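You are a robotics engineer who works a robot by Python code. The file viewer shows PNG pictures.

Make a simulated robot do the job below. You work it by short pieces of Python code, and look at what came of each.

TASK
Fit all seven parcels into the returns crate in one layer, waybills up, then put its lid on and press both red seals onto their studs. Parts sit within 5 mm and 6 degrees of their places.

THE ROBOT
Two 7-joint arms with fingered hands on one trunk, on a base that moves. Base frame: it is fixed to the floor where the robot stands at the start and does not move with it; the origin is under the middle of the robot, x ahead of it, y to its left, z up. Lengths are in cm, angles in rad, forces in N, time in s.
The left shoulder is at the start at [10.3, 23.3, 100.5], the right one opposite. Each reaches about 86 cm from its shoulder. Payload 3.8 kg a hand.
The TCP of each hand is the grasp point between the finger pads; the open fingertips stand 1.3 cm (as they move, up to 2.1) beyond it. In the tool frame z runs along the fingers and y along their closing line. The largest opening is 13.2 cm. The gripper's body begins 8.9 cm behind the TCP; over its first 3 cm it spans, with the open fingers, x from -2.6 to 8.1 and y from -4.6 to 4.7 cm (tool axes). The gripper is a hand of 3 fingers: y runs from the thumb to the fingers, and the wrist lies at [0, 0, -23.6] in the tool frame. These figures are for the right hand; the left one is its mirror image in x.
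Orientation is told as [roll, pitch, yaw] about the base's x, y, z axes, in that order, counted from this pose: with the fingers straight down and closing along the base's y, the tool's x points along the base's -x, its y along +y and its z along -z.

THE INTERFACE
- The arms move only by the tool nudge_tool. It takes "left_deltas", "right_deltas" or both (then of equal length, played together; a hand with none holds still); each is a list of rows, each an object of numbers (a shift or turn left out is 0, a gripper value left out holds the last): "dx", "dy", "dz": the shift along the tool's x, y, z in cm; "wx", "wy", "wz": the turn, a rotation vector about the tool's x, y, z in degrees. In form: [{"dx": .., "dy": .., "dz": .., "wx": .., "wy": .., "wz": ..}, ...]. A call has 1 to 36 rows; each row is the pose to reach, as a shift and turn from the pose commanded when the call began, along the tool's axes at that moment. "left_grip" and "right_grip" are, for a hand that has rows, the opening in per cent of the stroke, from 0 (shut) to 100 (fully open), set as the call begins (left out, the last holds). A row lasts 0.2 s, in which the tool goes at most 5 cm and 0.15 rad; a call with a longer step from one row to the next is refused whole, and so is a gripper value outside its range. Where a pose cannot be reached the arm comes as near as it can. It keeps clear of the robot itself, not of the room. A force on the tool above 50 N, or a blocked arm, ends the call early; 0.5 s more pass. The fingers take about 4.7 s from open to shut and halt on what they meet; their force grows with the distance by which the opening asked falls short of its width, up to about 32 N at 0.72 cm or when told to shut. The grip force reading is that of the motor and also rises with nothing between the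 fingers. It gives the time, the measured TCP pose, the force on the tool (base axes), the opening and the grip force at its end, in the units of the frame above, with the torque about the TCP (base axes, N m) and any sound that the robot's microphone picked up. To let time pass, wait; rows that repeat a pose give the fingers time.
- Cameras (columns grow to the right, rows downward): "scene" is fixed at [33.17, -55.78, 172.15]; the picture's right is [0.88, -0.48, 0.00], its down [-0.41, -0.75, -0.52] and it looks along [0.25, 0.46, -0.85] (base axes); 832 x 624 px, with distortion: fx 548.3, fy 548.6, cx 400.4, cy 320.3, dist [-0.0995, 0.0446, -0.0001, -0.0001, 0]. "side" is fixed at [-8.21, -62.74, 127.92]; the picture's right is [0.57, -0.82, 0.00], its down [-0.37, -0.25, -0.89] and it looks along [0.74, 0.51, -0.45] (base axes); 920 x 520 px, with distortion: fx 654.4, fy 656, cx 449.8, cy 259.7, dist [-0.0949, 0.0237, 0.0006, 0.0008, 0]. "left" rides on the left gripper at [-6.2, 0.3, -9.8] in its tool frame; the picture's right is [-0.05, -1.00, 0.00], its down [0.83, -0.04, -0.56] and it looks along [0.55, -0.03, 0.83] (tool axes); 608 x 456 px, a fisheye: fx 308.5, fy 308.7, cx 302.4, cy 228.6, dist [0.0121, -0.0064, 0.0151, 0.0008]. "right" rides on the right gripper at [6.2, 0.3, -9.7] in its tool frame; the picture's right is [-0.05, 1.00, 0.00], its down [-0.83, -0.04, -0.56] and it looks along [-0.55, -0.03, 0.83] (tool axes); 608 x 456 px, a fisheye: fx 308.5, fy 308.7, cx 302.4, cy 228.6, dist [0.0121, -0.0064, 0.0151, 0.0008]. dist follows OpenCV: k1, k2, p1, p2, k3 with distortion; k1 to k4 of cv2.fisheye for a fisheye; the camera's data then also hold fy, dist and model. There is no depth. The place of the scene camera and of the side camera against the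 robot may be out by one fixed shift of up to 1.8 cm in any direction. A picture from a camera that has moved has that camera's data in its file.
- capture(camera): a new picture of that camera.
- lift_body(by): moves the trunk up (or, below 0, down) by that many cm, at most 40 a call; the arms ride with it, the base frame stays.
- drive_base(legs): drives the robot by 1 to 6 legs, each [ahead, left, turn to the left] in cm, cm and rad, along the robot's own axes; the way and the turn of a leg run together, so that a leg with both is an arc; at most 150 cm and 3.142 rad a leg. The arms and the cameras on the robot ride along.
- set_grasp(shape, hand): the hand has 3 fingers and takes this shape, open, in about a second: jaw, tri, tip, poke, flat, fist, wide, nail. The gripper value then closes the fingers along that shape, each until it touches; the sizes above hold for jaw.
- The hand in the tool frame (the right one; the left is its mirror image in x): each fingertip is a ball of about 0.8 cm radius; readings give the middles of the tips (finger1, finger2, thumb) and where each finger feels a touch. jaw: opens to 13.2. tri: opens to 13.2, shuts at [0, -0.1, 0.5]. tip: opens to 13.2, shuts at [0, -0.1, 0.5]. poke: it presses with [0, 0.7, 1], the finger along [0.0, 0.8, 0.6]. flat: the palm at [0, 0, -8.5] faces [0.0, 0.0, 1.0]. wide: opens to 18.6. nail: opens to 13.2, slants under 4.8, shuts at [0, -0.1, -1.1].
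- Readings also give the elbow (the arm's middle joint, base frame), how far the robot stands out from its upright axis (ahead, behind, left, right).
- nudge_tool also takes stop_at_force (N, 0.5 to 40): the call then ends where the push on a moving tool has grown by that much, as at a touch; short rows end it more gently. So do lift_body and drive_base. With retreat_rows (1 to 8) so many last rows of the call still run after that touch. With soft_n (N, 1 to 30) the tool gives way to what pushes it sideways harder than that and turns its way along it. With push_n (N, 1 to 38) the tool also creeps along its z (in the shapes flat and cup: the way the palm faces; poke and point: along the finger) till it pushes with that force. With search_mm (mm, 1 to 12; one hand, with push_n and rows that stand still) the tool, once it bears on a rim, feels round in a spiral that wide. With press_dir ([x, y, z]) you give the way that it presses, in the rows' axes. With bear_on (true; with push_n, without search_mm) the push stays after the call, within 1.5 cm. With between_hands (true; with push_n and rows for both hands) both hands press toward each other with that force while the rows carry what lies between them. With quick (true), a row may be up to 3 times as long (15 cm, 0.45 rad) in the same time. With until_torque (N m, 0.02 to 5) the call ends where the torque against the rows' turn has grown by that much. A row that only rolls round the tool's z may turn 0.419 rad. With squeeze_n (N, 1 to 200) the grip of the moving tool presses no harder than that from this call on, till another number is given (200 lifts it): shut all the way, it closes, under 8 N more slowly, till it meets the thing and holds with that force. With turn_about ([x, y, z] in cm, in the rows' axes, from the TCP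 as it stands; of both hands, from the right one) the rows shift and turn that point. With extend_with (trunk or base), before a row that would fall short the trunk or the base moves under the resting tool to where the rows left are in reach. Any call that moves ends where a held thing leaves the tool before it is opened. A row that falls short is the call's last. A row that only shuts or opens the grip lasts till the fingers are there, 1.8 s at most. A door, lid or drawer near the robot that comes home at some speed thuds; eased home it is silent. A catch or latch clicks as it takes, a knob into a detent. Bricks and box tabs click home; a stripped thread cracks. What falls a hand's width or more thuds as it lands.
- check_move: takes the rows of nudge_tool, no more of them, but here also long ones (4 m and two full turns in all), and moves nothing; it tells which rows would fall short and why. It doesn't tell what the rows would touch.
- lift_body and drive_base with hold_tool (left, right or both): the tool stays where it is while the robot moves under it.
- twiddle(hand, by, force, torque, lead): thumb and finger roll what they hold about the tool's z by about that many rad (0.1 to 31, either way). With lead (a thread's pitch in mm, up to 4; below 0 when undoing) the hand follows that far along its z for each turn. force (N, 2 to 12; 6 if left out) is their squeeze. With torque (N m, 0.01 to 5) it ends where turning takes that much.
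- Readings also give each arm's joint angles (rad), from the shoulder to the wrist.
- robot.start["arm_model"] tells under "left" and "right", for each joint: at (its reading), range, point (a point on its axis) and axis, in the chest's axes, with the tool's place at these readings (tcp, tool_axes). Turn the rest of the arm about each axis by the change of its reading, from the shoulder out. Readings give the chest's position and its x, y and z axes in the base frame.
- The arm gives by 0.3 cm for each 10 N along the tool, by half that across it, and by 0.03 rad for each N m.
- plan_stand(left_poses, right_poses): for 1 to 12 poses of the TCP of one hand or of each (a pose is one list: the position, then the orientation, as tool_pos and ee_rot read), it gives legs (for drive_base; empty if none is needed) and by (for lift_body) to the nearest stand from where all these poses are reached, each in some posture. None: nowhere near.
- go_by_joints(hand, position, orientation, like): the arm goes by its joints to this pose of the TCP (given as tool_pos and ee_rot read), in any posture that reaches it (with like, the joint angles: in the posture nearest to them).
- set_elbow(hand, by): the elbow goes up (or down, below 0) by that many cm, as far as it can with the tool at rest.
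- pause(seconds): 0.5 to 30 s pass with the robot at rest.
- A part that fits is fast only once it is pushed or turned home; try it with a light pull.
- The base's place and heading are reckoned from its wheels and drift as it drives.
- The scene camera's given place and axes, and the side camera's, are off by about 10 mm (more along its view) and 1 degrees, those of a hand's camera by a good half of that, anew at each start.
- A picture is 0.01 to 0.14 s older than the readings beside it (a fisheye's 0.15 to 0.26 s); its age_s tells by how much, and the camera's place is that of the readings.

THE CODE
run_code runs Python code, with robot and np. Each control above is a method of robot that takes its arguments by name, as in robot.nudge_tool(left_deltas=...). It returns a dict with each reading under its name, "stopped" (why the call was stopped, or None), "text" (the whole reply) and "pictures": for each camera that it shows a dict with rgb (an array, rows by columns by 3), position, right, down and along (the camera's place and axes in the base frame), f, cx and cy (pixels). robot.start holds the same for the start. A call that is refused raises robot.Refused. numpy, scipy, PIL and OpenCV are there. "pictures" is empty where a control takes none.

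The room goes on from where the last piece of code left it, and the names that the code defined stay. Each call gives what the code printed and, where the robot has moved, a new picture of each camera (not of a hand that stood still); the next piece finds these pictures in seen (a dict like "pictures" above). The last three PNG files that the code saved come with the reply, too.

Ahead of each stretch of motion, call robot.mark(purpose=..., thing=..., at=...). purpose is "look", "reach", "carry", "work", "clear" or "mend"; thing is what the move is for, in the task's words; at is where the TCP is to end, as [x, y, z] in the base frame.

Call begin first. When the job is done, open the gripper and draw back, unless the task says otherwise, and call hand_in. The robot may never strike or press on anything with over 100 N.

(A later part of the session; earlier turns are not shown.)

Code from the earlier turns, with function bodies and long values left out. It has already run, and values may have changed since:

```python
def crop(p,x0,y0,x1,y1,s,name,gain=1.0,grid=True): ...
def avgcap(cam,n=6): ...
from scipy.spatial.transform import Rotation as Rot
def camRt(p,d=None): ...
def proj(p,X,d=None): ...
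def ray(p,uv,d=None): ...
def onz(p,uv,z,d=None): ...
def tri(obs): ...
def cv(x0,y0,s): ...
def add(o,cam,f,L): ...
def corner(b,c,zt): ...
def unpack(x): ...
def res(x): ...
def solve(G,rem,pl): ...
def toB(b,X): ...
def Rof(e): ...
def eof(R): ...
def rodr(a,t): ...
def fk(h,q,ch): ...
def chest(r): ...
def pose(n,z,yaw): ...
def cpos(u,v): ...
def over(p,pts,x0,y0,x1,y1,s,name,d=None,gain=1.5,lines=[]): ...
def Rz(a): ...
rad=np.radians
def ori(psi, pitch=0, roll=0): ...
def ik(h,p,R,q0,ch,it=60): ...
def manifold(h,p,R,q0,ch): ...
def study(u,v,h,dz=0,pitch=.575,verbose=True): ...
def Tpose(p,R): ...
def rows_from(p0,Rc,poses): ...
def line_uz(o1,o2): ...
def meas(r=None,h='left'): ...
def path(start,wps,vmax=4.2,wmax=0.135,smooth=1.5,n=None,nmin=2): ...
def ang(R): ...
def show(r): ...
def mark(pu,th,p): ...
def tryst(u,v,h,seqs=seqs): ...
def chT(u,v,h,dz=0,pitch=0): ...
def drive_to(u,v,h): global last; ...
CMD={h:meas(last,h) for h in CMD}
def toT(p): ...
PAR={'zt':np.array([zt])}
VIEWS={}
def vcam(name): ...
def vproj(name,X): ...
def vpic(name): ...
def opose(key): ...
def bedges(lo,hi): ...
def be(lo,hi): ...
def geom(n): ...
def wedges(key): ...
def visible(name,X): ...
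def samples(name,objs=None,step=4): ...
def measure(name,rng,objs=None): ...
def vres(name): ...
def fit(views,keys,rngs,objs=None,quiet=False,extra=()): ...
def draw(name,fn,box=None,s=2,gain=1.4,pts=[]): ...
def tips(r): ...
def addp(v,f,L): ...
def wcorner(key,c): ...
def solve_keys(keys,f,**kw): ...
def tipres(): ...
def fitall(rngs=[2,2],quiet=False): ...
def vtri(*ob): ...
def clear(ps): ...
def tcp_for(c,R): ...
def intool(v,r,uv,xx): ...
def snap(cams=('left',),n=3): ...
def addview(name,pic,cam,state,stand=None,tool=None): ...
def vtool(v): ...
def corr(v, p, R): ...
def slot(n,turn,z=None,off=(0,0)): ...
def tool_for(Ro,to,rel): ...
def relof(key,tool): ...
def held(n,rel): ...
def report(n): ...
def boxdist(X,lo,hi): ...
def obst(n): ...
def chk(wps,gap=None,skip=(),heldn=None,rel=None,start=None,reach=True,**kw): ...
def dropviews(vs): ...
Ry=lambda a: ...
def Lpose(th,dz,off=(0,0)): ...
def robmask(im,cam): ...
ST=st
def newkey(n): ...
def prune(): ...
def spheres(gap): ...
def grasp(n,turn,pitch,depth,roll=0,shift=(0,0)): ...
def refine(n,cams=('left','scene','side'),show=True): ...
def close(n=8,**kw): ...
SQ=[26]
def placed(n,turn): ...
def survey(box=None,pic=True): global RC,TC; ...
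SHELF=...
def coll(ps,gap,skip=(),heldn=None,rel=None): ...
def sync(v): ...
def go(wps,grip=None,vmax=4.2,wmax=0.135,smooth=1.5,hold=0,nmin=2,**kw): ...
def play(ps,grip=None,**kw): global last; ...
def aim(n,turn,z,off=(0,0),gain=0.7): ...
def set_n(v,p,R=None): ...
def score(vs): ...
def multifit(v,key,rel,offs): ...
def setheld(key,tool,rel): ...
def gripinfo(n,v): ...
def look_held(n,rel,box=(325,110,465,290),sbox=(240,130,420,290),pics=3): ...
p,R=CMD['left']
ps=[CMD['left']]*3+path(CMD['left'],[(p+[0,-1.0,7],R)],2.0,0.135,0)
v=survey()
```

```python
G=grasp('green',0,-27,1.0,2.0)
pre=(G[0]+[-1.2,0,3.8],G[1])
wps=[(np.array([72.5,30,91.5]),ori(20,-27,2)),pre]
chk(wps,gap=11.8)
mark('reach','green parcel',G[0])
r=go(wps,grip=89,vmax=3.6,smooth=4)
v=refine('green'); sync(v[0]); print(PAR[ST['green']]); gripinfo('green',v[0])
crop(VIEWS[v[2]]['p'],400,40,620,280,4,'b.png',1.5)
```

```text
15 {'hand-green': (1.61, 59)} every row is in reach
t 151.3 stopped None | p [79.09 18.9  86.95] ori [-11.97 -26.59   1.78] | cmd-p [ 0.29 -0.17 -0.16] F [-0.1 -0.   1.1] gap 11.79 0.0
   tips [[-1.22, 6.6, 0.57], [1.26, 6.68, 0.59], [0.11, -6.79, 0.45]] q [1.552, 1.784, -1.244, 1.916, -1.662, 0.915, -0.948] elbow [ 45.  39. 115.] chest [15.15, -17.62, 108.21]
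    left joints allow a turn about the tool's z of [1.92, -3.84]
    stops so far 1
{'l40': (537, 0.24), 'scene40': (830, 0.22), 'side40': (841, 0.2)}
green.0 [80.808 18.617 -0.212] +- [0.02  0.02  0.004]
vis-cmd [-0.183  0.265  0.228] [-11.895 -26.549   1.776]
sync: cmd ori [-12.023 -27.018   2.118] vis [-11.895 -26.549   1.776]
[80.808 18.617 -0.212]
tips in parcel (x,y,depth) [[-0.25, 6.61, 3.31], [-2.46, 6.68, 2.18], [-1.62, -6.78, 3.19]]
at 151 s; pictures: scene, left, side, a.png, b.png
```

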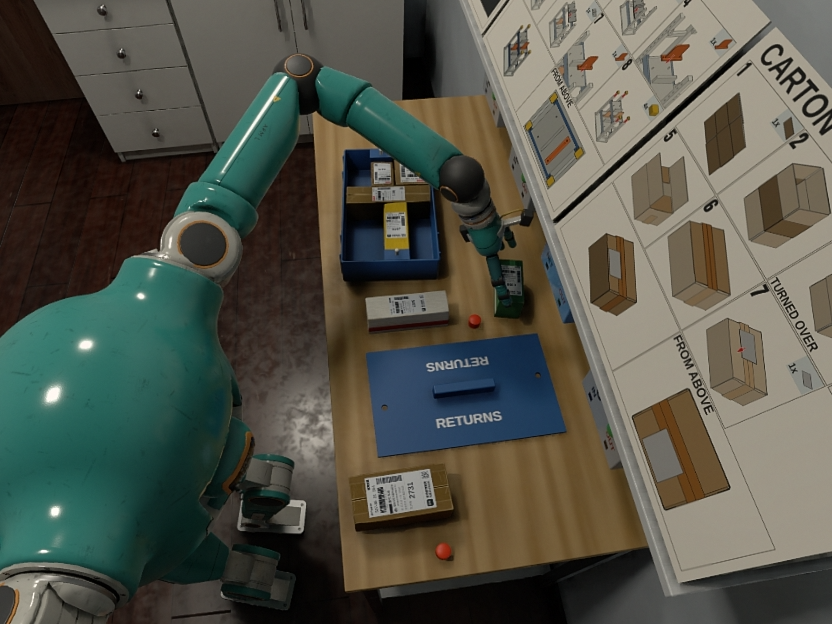

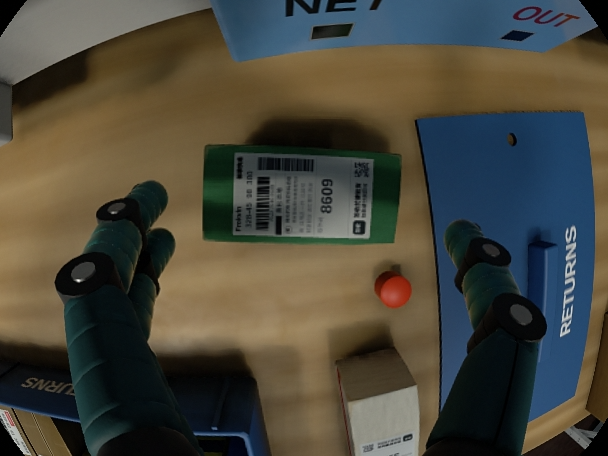

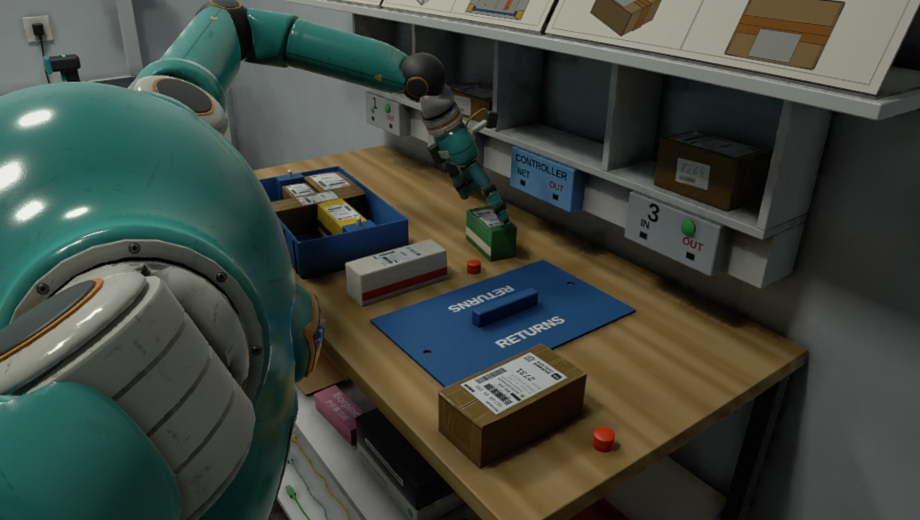

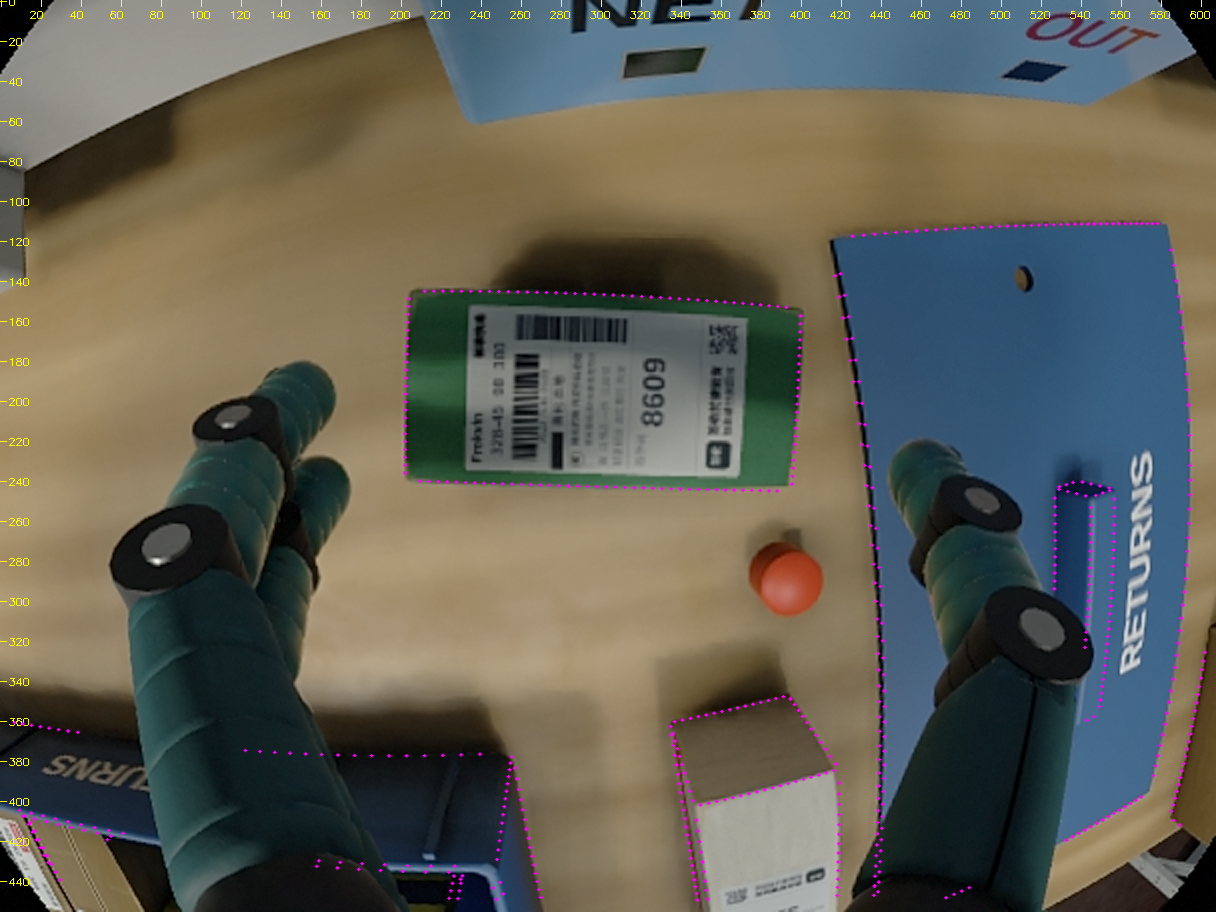

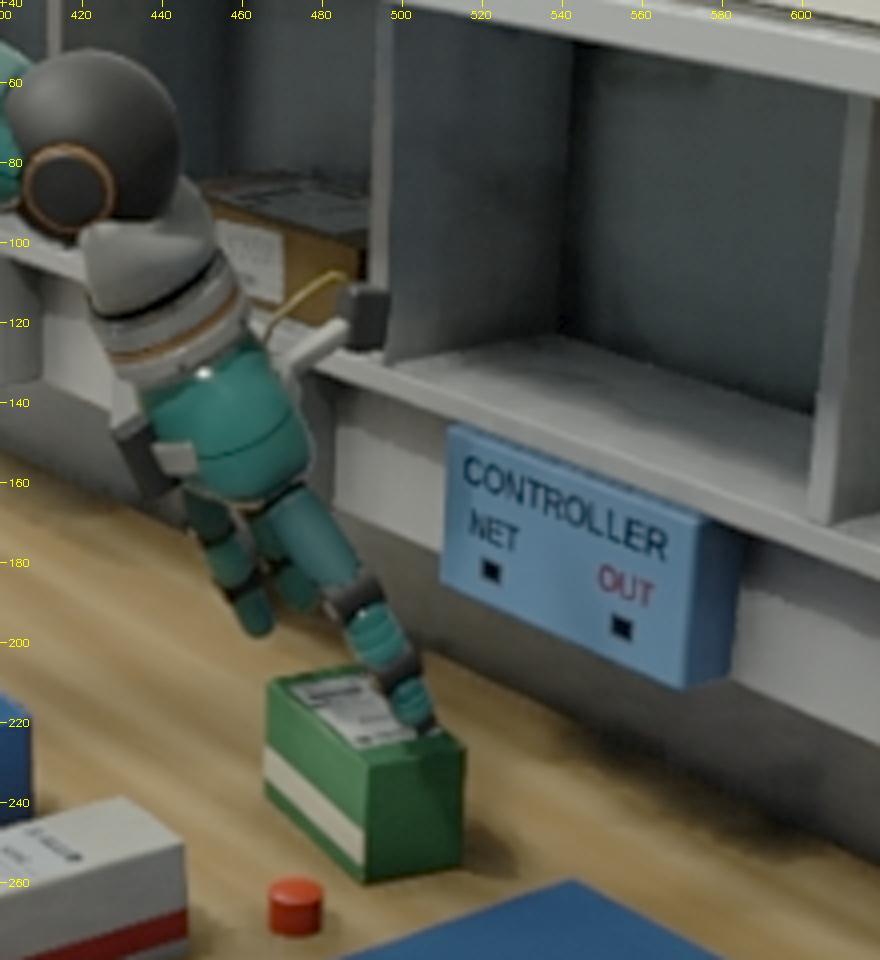

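```python
print(vtri((v[0],(236,61)),(v[2],(510,186))))
VG=v
G=grasp('green',0,-27,1.05,2.0)
r=go([G],vmax=1.2,smooth=0)
v=refine('green'); sync(v[0]); gripinfo('green',v[0])
```

```text
(array([86.373, 20.406, 87.651]), [0.02, 0.02])
t 153.0 stopped None | p [80.66 18.27 82.95] ori [-12.37 -26.59   1.89] | cmd-p [-0.05  0.46 -0.01] F [-0.6 -0.6 -1.2] gap 11.79 0.0
   tips [[-1.22, 6.6, 0.57], [1.26, 6.68, 0.59], [0.11, -6.79, 0.45]] q [1.492, 1.7, -1.269, 1.847, -1.728, 0.846, -0.935] elbow [ 47.  38. 113.] chest [15.15, -17.62, 108.21]
    left joints allow a turn about the tool's z of [2.094, -3.84]
    stops so far 1
{'l41': (339, 0.24), 'scene41': (785, 0.21), 'side41': (827, 0.19)}
green.0 [80.797 18.612 -0.212] +- [0.024 0.023 0.003]
vis-cmd [ 0.273 -0.478  0.037] [-12.357 -26.645   1.94 ]
sync: cmd ori [-12.148 -27.064   2.133] vis [-12.357 -26.645   1.94 ]
tips in parcel (x,y,depth) [[1.63, 6.24, -0.75], [-0.57, 6.32, -1.88], [0.13, -7.14, -0.83]]
at 153 s; pictures: scene, left, side, a.png
```

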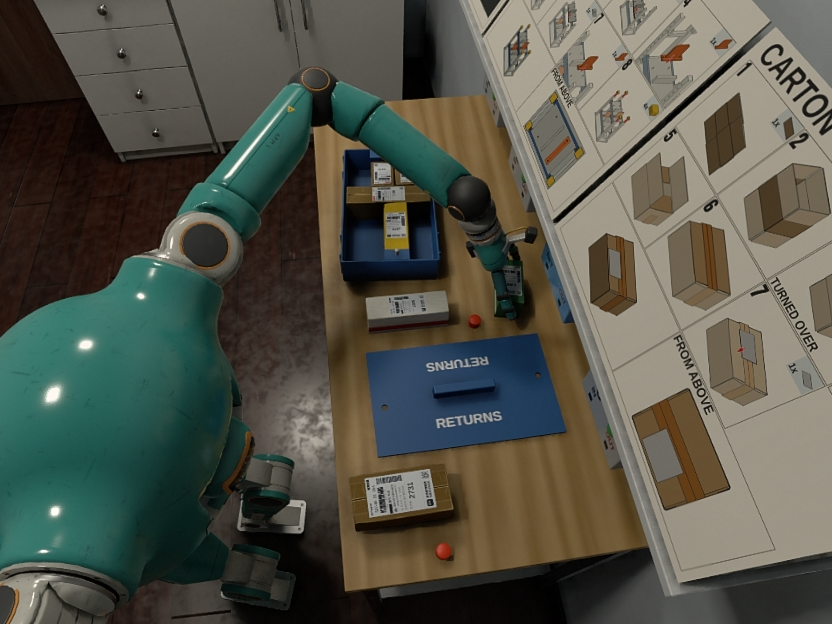

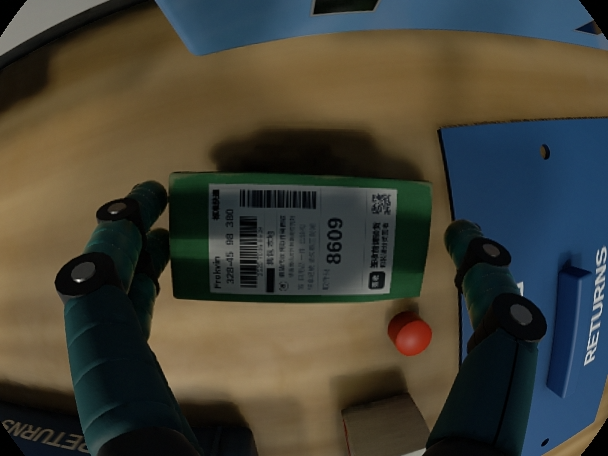

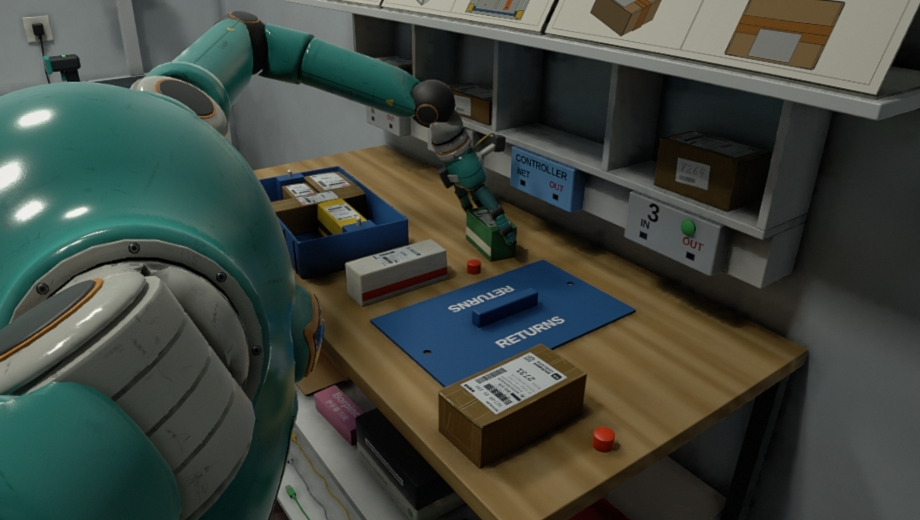

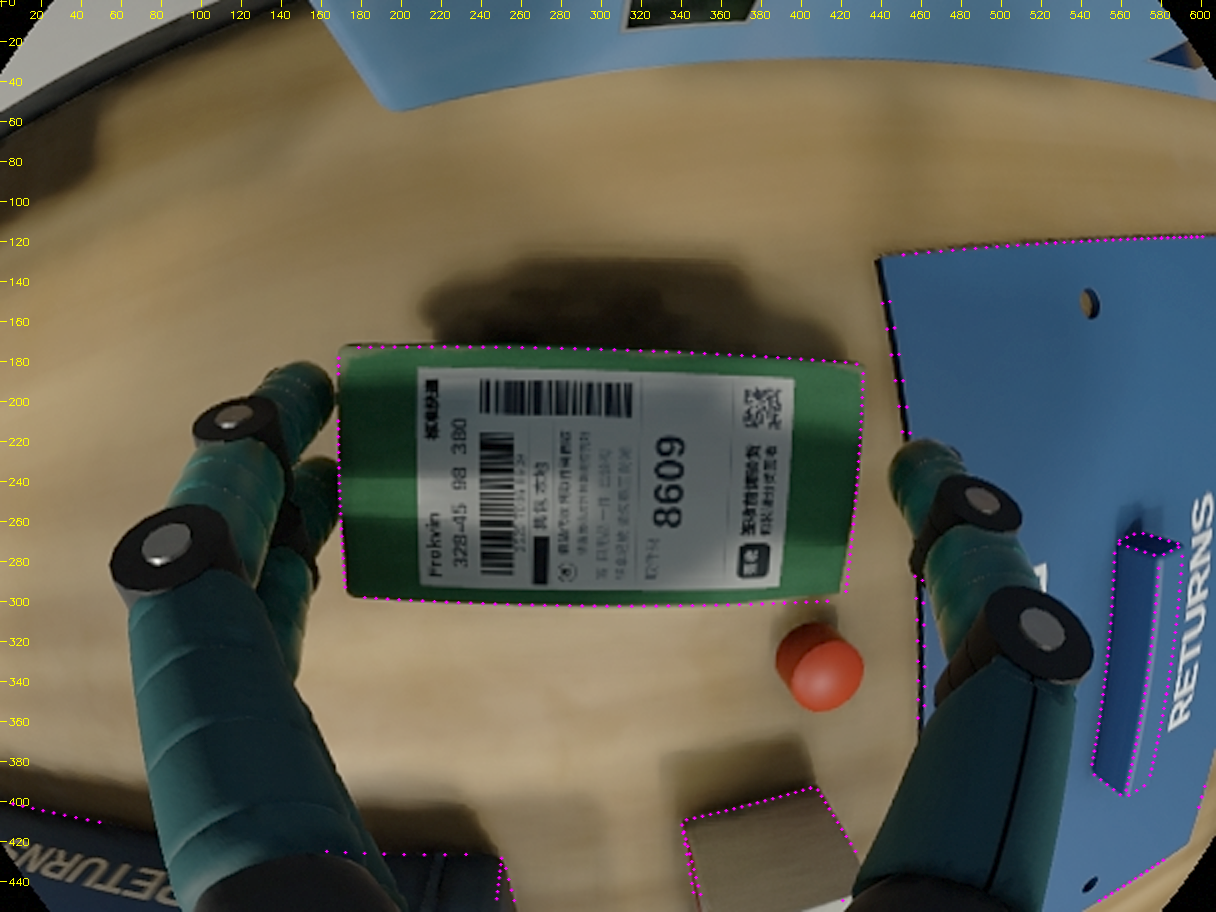

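```python
p,R=CMD['left']; Ro,to=opose(ST['green'])
tg=(p+Ro@[-0.28,0.35,0],R)
r=play([tg,tg],grip=0)
if r['left_finger_force']<0.85*SQ[0]: r=play([CMD['left']]*3)
k=newkey('green'); v=refine('green'); REL=relof(k,vtool(v[0])); sync(v[0]); gripinfo('green',v[0])
```

```text
t 153.9 stopped None | p [80.54 18.81 82.74] ori [-12.37 -26.59   1.83] | cmd-p [ 0.14 -0.15  0.24] F [ 0.1  0.3 -0.4] gap 10.38 0.0
   tips [[-1.19, 5.87, 0.59], [1.25, 5.72, 0.46], [-0.04, -6.0, 0.39]] q [1.485, 1.71, -1.271, 1.848, -1.723, 0.836, -0.944] elbow [ 47.  38. 113.] chest [15.15, -17.62, 108.21]
    left joints allow a turn about the tool's z of [2.094, -3.84]
    stops so far 1
t 154.9 stopped None | p [80.55 18.82 82.73] ori [-12.37 -26.59   1.83] | cmd-p [ 0.14 -0.17  0.25] F [-0.2 -0.2  0.4] gap 9.36 26.5
   tips [[-1.18, 5.5, 0.48], [1.22, 5.51, 0.44], [0.1, -5.7, 0.41]] q [1.485, 1.71, -1.271, 1.848, -1.724, 0.836, -0.944] elbow [ 47.  38. 113.] chest [15.15, -17.62, 108.21]
    left_mean force [0.06, -0.02, 0.09]
    left_touch [[-1.16, 5.06, 0.57], [1.13, 5.0, 0.55], [0.0, -5.08, 0.07]]
    right_mean force [0.01, -0.14, 0.23]
    left joints allow a turn about the tool's z of [2.094, -3.84]
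    stops so far 1
{'l42': (312, 0.27), 'scene42': (792, 0.21), 'side42': (834, 0.2)}
green.k33 [80.778 18.606 -0.209] +- [0.025 0.025 0.003]
vis-cmd [ 0.094 -0.022 -0.317] [-12.278 -26.671   2.034]
sync: cmd ori [-12.166 -27.012   2.127] vis [-12.278 -26.671   2.034]
tips in parcel (x,y,depth) [[1.38, 5.49, -0.98], [-0.78, 5.52, -2.02], [-0.03, -5.69, -1.13]]
at 155 s; pictures: scene, left, side, a.png
```

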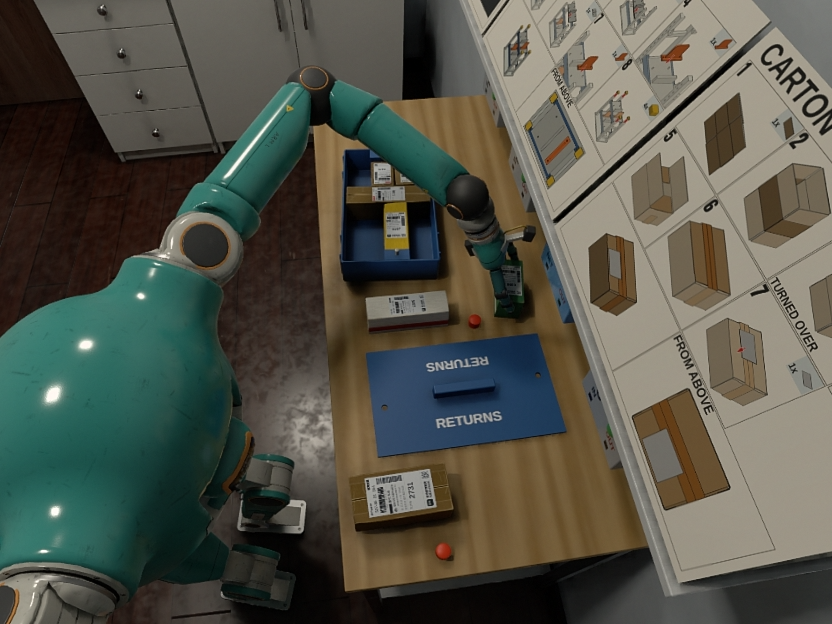

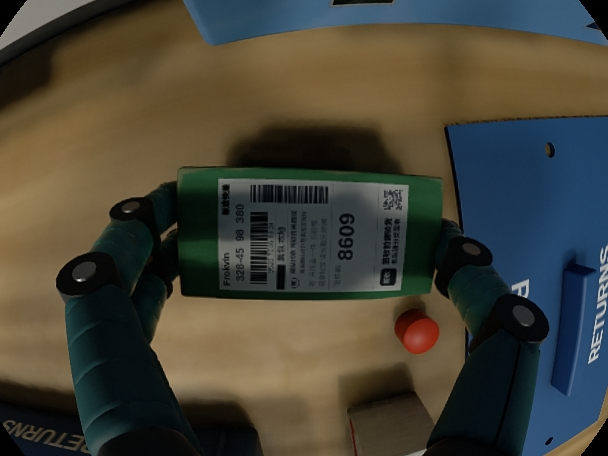

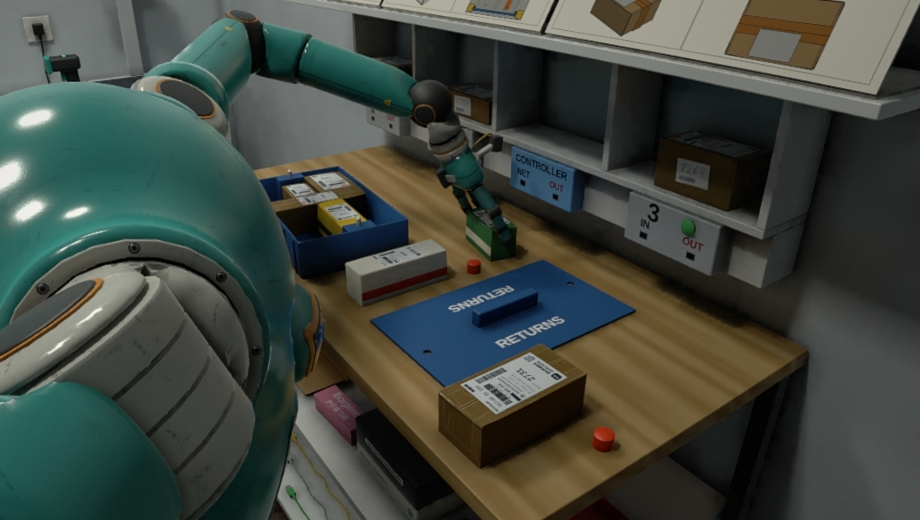

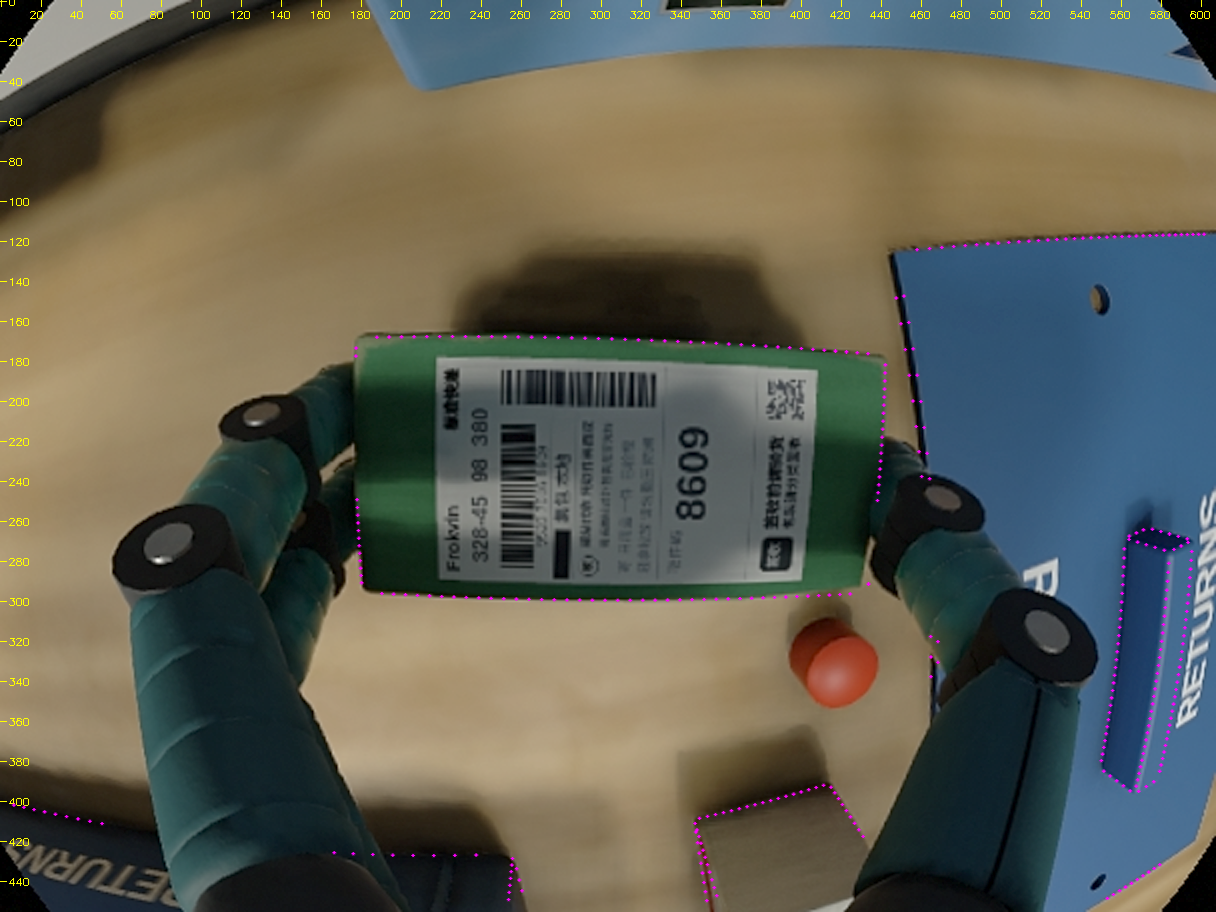

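```python
p,R=CMD['left']
H=tool_for(*slot('green',180,7.8),REL)
wps=[(p+[-1.0,0.3,3.5],R),(np.array([74.5,23,92.5]),Rz(rad(25))@R),(np.array([66,36,94.]),Rz(rad(100))@R),(H[0]+[0,0,2.6],H[1]),H]
chk(wps,heldn='green',rel=REL,vmax=2.4,wmax=0.125,smooth=2)
ps=path(CMD['left'],wps,2.4,0.125,2)
print(max(np.linalg.norm(a[0]-b[0]) for a,b in zip(ps,ps[1:])),max(Rot.from_matrix(a[1].T@b[1]).magnitude() for a,b in zip(ps,ps[1:])))
print(robot.check_move(left_deltas=rows_from(*CMD['left'],ps))['text'])
```

```text
32 {'hand-table': (2.97, 0), 'hand-shelf': (1.26, 0), 'held-table': (0.35, 0), 'held-crate': (1.35, 59), 'held-small': (2.45, 59), 'held-long': (2.1, 59)} left hand would fall short: row 29, 30, 31, 32 (row 29: joint 6, 7 at its end (1 is at the shoulder); short by 0.7 cm and 2.217 rad; another posture of the arm reaches the last pose; with extend_with the robot looks for a place from which the rows are in reach)
2.300481218906525 0.12092970172027415
left hand would fall short: row 29, 30, 31, 32 (row 29: joint 6, 7 at its end (1 is at the shoulder); short by 0.7 cm and 2.217 rad; another posture of the arm reaches the last pose; with extend_with the robot looks for a place from which the rows are in reach)
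left fingertips at the last pose, as now bent (base frame): [[65.4, 25.0, 90.9], [67.3, 24.1, 89.8], [71.6, 34.5, 90.9]]
at 155 s; pictures: scene, side
```

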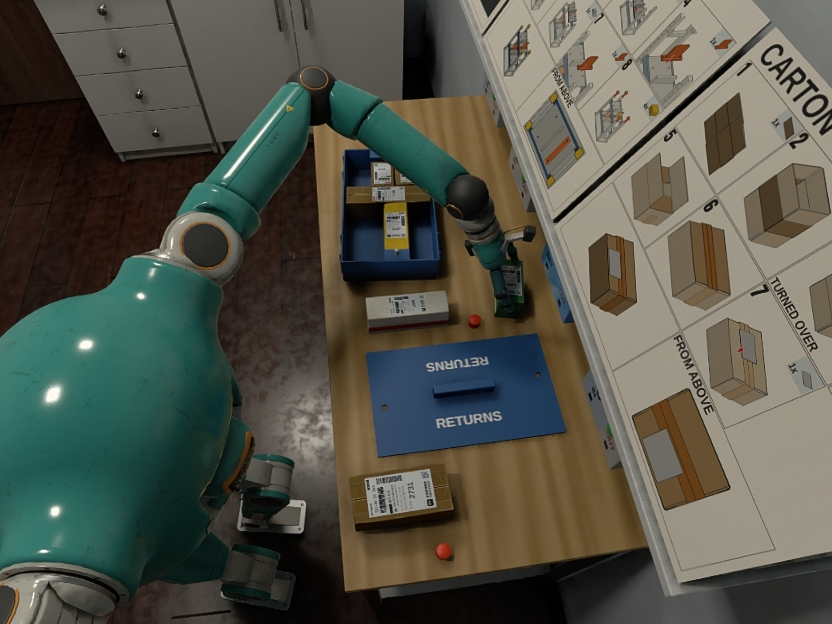

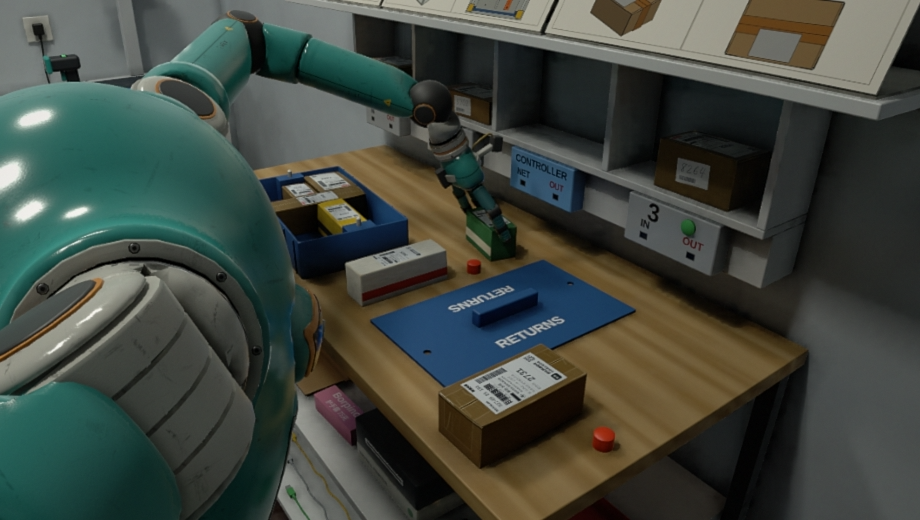

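```python
def rows_from(p0,Rc,poses):
    out=[]; prev=np.zeros(3)
    for p,R in poses:
        d=Rc.T@(np.array(p,float)-p0); w=np.degrees(Rot.from_matrix(Rc.T@R).as_rotvec()); n=np.linalg.norm(w)
        if n>90:
            w2=w*(n-360)/n
            if np.linalg.norm(w2-prev)<np.linalg.norm(w-prev): w=w2
        prev=w
        out.append(dict(zip(['dx','dy','dz','wx','wy','wz'],[float(v) for v in np.r_[d,w]])))
    return out
L=tool_for(*slot('green',180,3.0),REL)
print(robot.check_move(left_deltas=rows_from(*CMD['left'],ps+[L]))['text'])
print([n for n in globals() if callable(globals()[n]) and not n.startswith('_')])
print(robot.start['arm_model']['left'])
```

```text
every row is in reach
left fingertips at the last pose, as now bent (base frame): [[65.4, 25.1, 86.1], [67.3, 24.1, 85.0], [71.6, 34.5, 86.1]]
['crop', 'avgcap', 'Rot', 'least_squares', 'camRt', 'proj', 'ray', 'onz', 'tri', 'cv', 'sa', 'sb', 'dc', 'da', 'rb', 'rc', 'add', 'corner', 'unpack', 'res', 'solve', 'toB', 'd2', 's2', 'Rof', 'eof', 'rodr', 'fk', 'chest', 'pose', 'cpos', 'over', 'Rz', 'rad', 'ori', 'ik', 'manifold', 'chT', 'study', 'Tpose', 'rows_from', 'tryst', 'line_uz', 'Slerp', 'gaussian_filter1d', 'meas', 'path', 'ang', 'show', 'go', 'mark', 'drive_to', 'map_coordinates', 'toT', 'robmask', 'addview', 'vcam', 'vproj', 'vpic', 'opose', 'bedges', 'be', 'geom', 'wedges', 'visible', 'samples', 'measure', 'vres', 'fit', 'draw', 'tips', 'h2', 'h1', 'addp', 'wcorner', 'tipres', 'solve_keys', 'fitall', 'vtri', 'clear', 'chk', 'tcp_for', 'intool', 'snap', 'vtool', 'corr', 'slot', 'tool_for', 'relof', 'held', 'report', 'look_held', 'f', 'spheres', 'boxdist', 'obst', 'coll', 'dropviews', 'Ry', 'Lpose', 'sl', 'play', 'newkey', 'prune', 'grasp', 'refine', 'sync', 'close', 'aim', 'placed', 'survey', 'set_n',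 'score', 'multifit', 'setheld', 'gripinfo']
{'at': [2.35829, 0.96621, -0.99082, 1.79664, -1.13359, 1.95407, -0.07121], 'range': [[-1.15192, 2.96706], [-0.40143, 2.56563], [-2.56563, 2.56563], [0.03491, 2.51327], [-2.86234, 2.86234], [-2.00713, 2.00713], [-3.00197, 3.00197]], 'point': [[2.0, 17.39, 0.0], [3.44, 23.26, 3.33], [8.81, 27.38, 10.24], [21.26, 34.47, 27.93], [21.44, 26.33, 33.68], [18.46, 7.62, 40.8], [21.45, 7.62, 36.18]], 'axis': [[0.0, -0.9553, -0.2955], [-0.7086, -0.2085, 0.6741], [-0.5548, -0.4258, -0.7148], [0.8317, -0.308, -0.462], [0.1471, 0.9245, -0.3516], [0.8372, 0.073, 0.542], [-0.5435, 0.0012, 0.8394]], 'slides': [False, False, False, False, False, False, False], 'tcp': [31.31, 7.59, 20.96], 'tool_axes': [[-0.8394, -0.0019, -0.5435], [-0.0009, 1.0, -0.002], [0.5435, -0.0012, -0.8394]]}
at 155 s; pictures: scene, side
```

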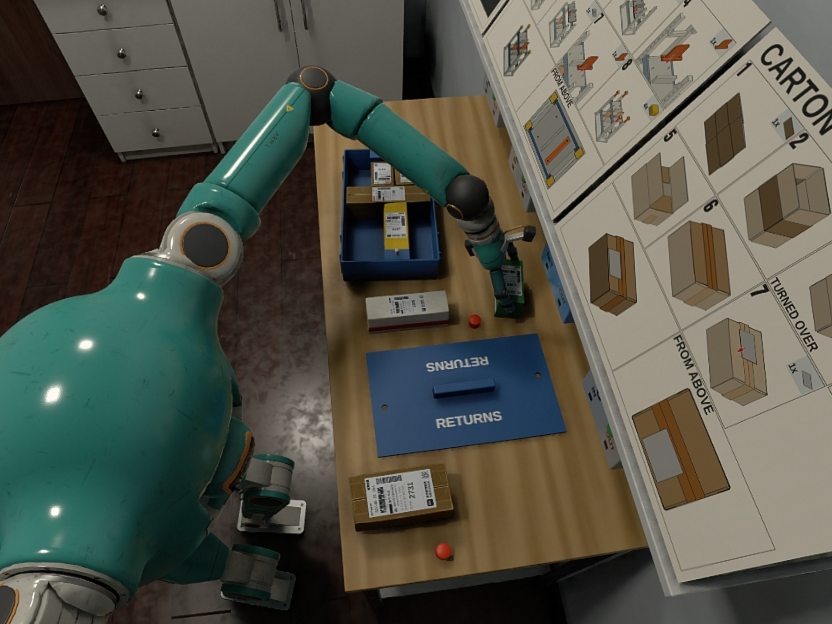

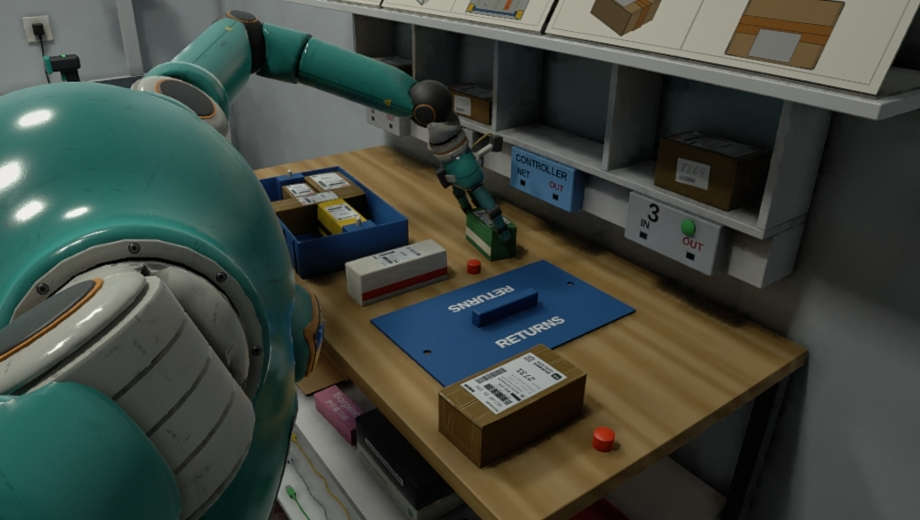

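```python
mark('carry','green parcel',L[0])
r=play(ps)
v=look_held('green',REL)
```

```text
t 161.7 stopped None | p [53.93 52.36 90.89] ori [174.59 -27.1    2.35] | cmd-p [ 0.19 -0.25 -0.43] F [-1.2  0.3 -1.4] gap 9.35 26.2
   tips [[-1.18, 5.5, 0.48], [1.22, 5.51, 0.44], [0.1, -5.7, 0.41]] q [1.463, 2.089, -1.468, 1.335, -1.272, 1.726, 1.243] elbow [ 37.  41. 119.] chest [15.17, -17.57, 108.09]
    left_touch [[-1.25, 4.95, 0.58], [1.15, 4.96, 0.58], [0.03, -5.13, -0.06]]
    left joints allow a turn about the tool's z of [4.189, -1.745]
    stops so far 1
[(1743, [-0.2, -0.03, 0.12]), (1742, [-0.2, -0.03, 0.12]), (1742, [-0.2, -0.03, 0.12]), (1742, [-0.2, -0.03, 0.12]), (1742, [-0.2, -0.03, 0.12])]
green off [-0.44  0.21] z 8.35 yaw -0.21 lean(u,v) [ 0.2 -0.2]
in-hand change [-0.048  0.011  0.006] [-0.112  0.299 -0.114] vis-meas [-0.148 -0.02   0.104]
at 162 s; pictures: scene, left, side, a.png, b.png, c.png
```

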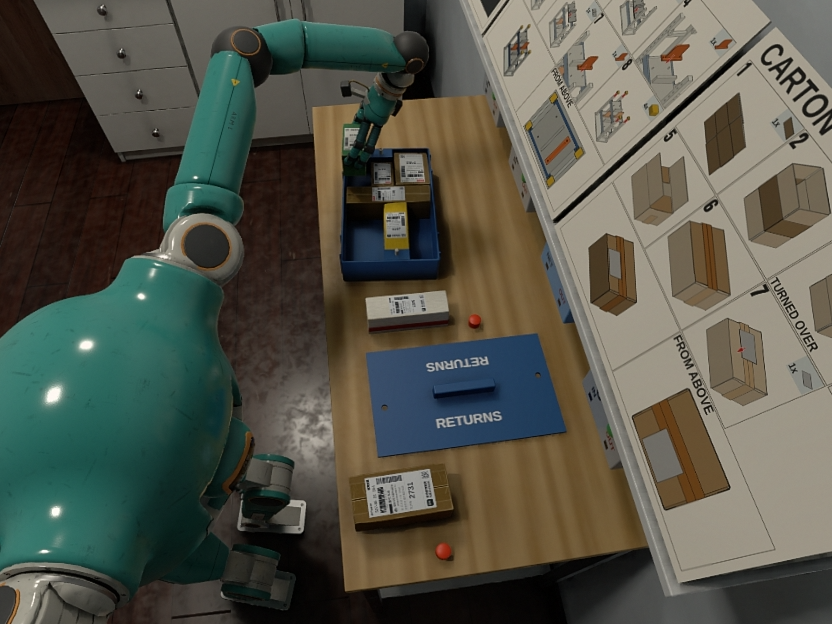

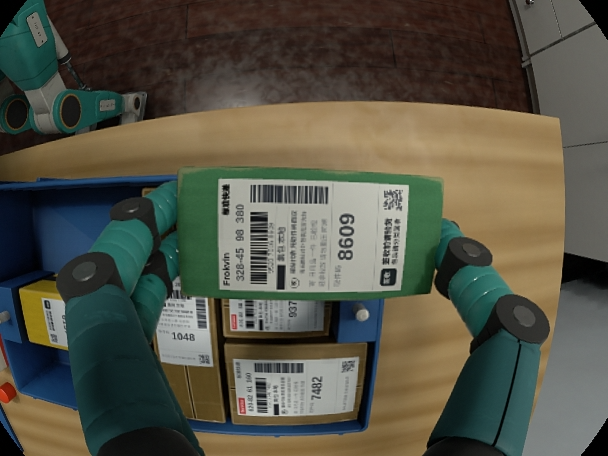

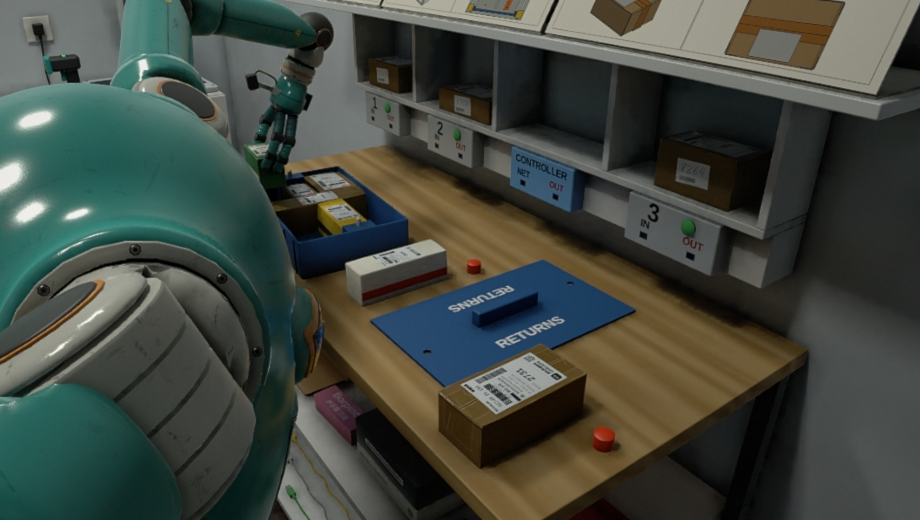

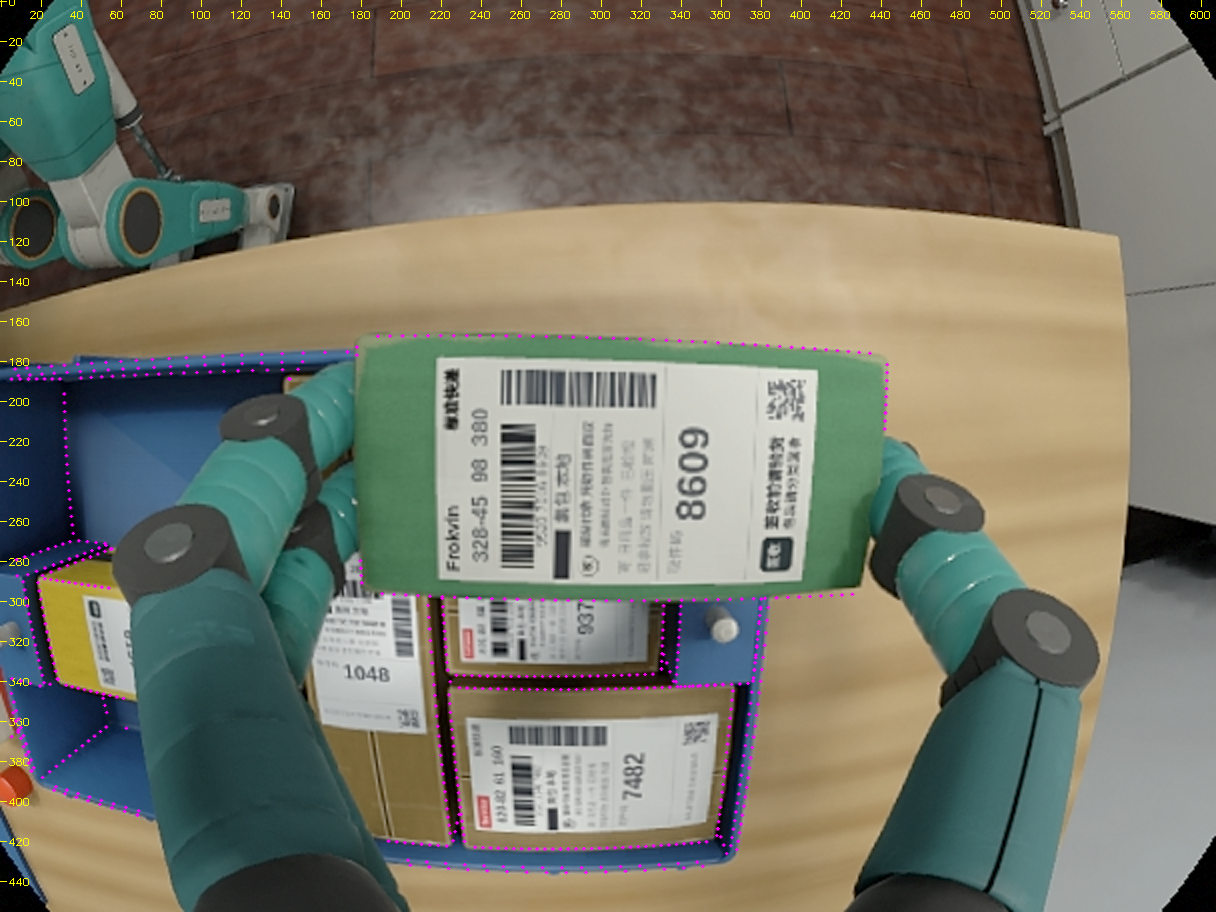

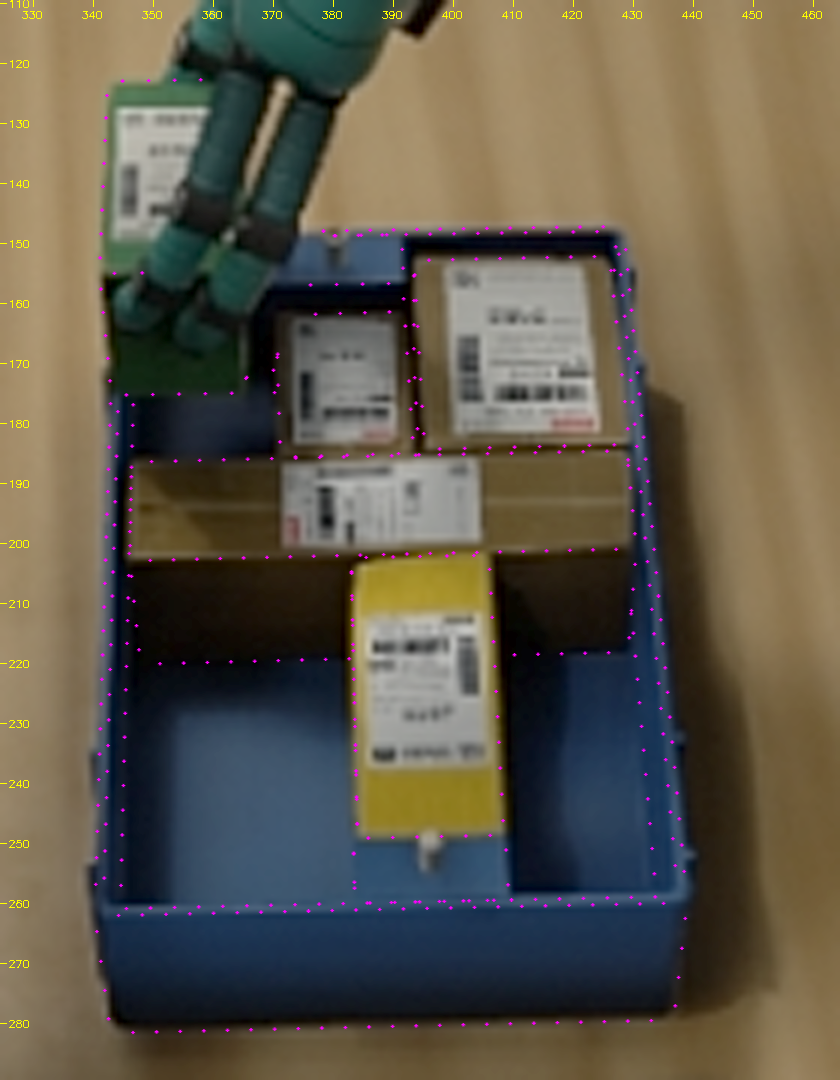

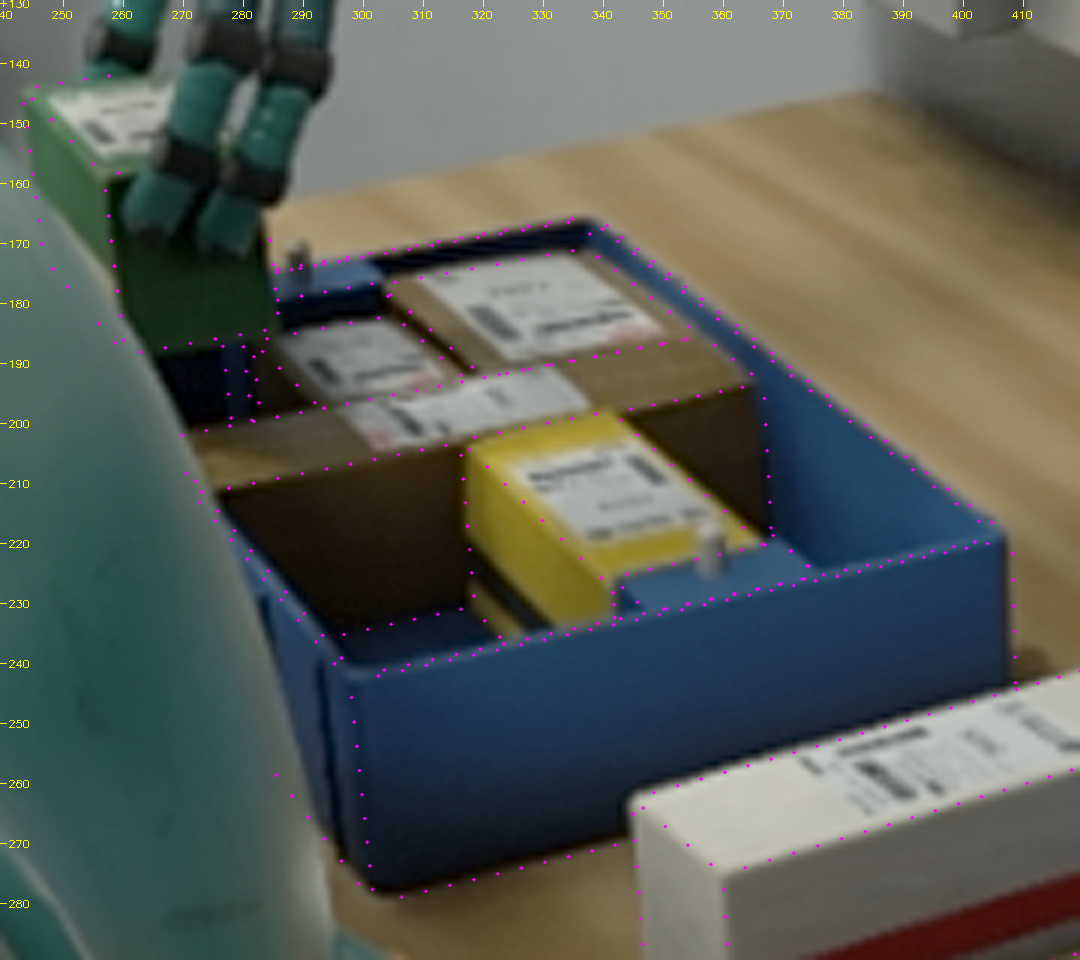

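```python
sync(v[0]); REL=relof(ST['green'],vtool(v[0]))
r=go([aim('green',180,7.0,(0.03,-0.03),1)],vmax=.5,smooth=0,stop_at_force=3.5)
v0=v; v=look_held('green',REL,pics=2)
```

```text
sync: cmd ori [174.758 -26.992   2.399] vis [174.312 -27.13    2.305]
t 163.1 stopped None | p [54.3  52.04 89.67] ori [175.1  -26.64   2.41] | cmd-p [-0.08  0.04 -0.03] F [-0.1  0.4 -1.7] gap 9.35 25.5
   tips [[-1.18, 5.5, 0.48], [1.22, 5.51, 0.44], [0.1, -5.7, 0.41]] q [1.45, 2.075, -1.485, 1.339, -1.258, 1.688, 1.258] elbow [ 37.  41. 119.] chest [15.17, -17.57, 108.09]
    left_touch [[-1.18, 5.04, 0.57], [1.19, 5.02, 0.58], [-0.07, -5.13, 0.05]]
    left joints allow a turn about the tool's z of [4.189, -1.745]
    stops so far 1
[(1697, [-0.12, 0.09, 0.0]), (1697, [-0.11, 0.09, 0.0]), (1697, [-0.11, 0.09, 0.0]), (1697, [-0.11, 0.09, 0.0]), (1697, [-0.11, 0.09, 0.0])]
green off [0.02 0.04] z 7.03 yaw 0.15 lean(u,v) [-0.2  0.2]
in-hand change [ 0.021 -0.011  0.068] [-0.139 -0.089  0.504] vis-meas [-0.107  0.084  0.075]
at 163 s; pictures: scene, left, side, a.png, b.png
```

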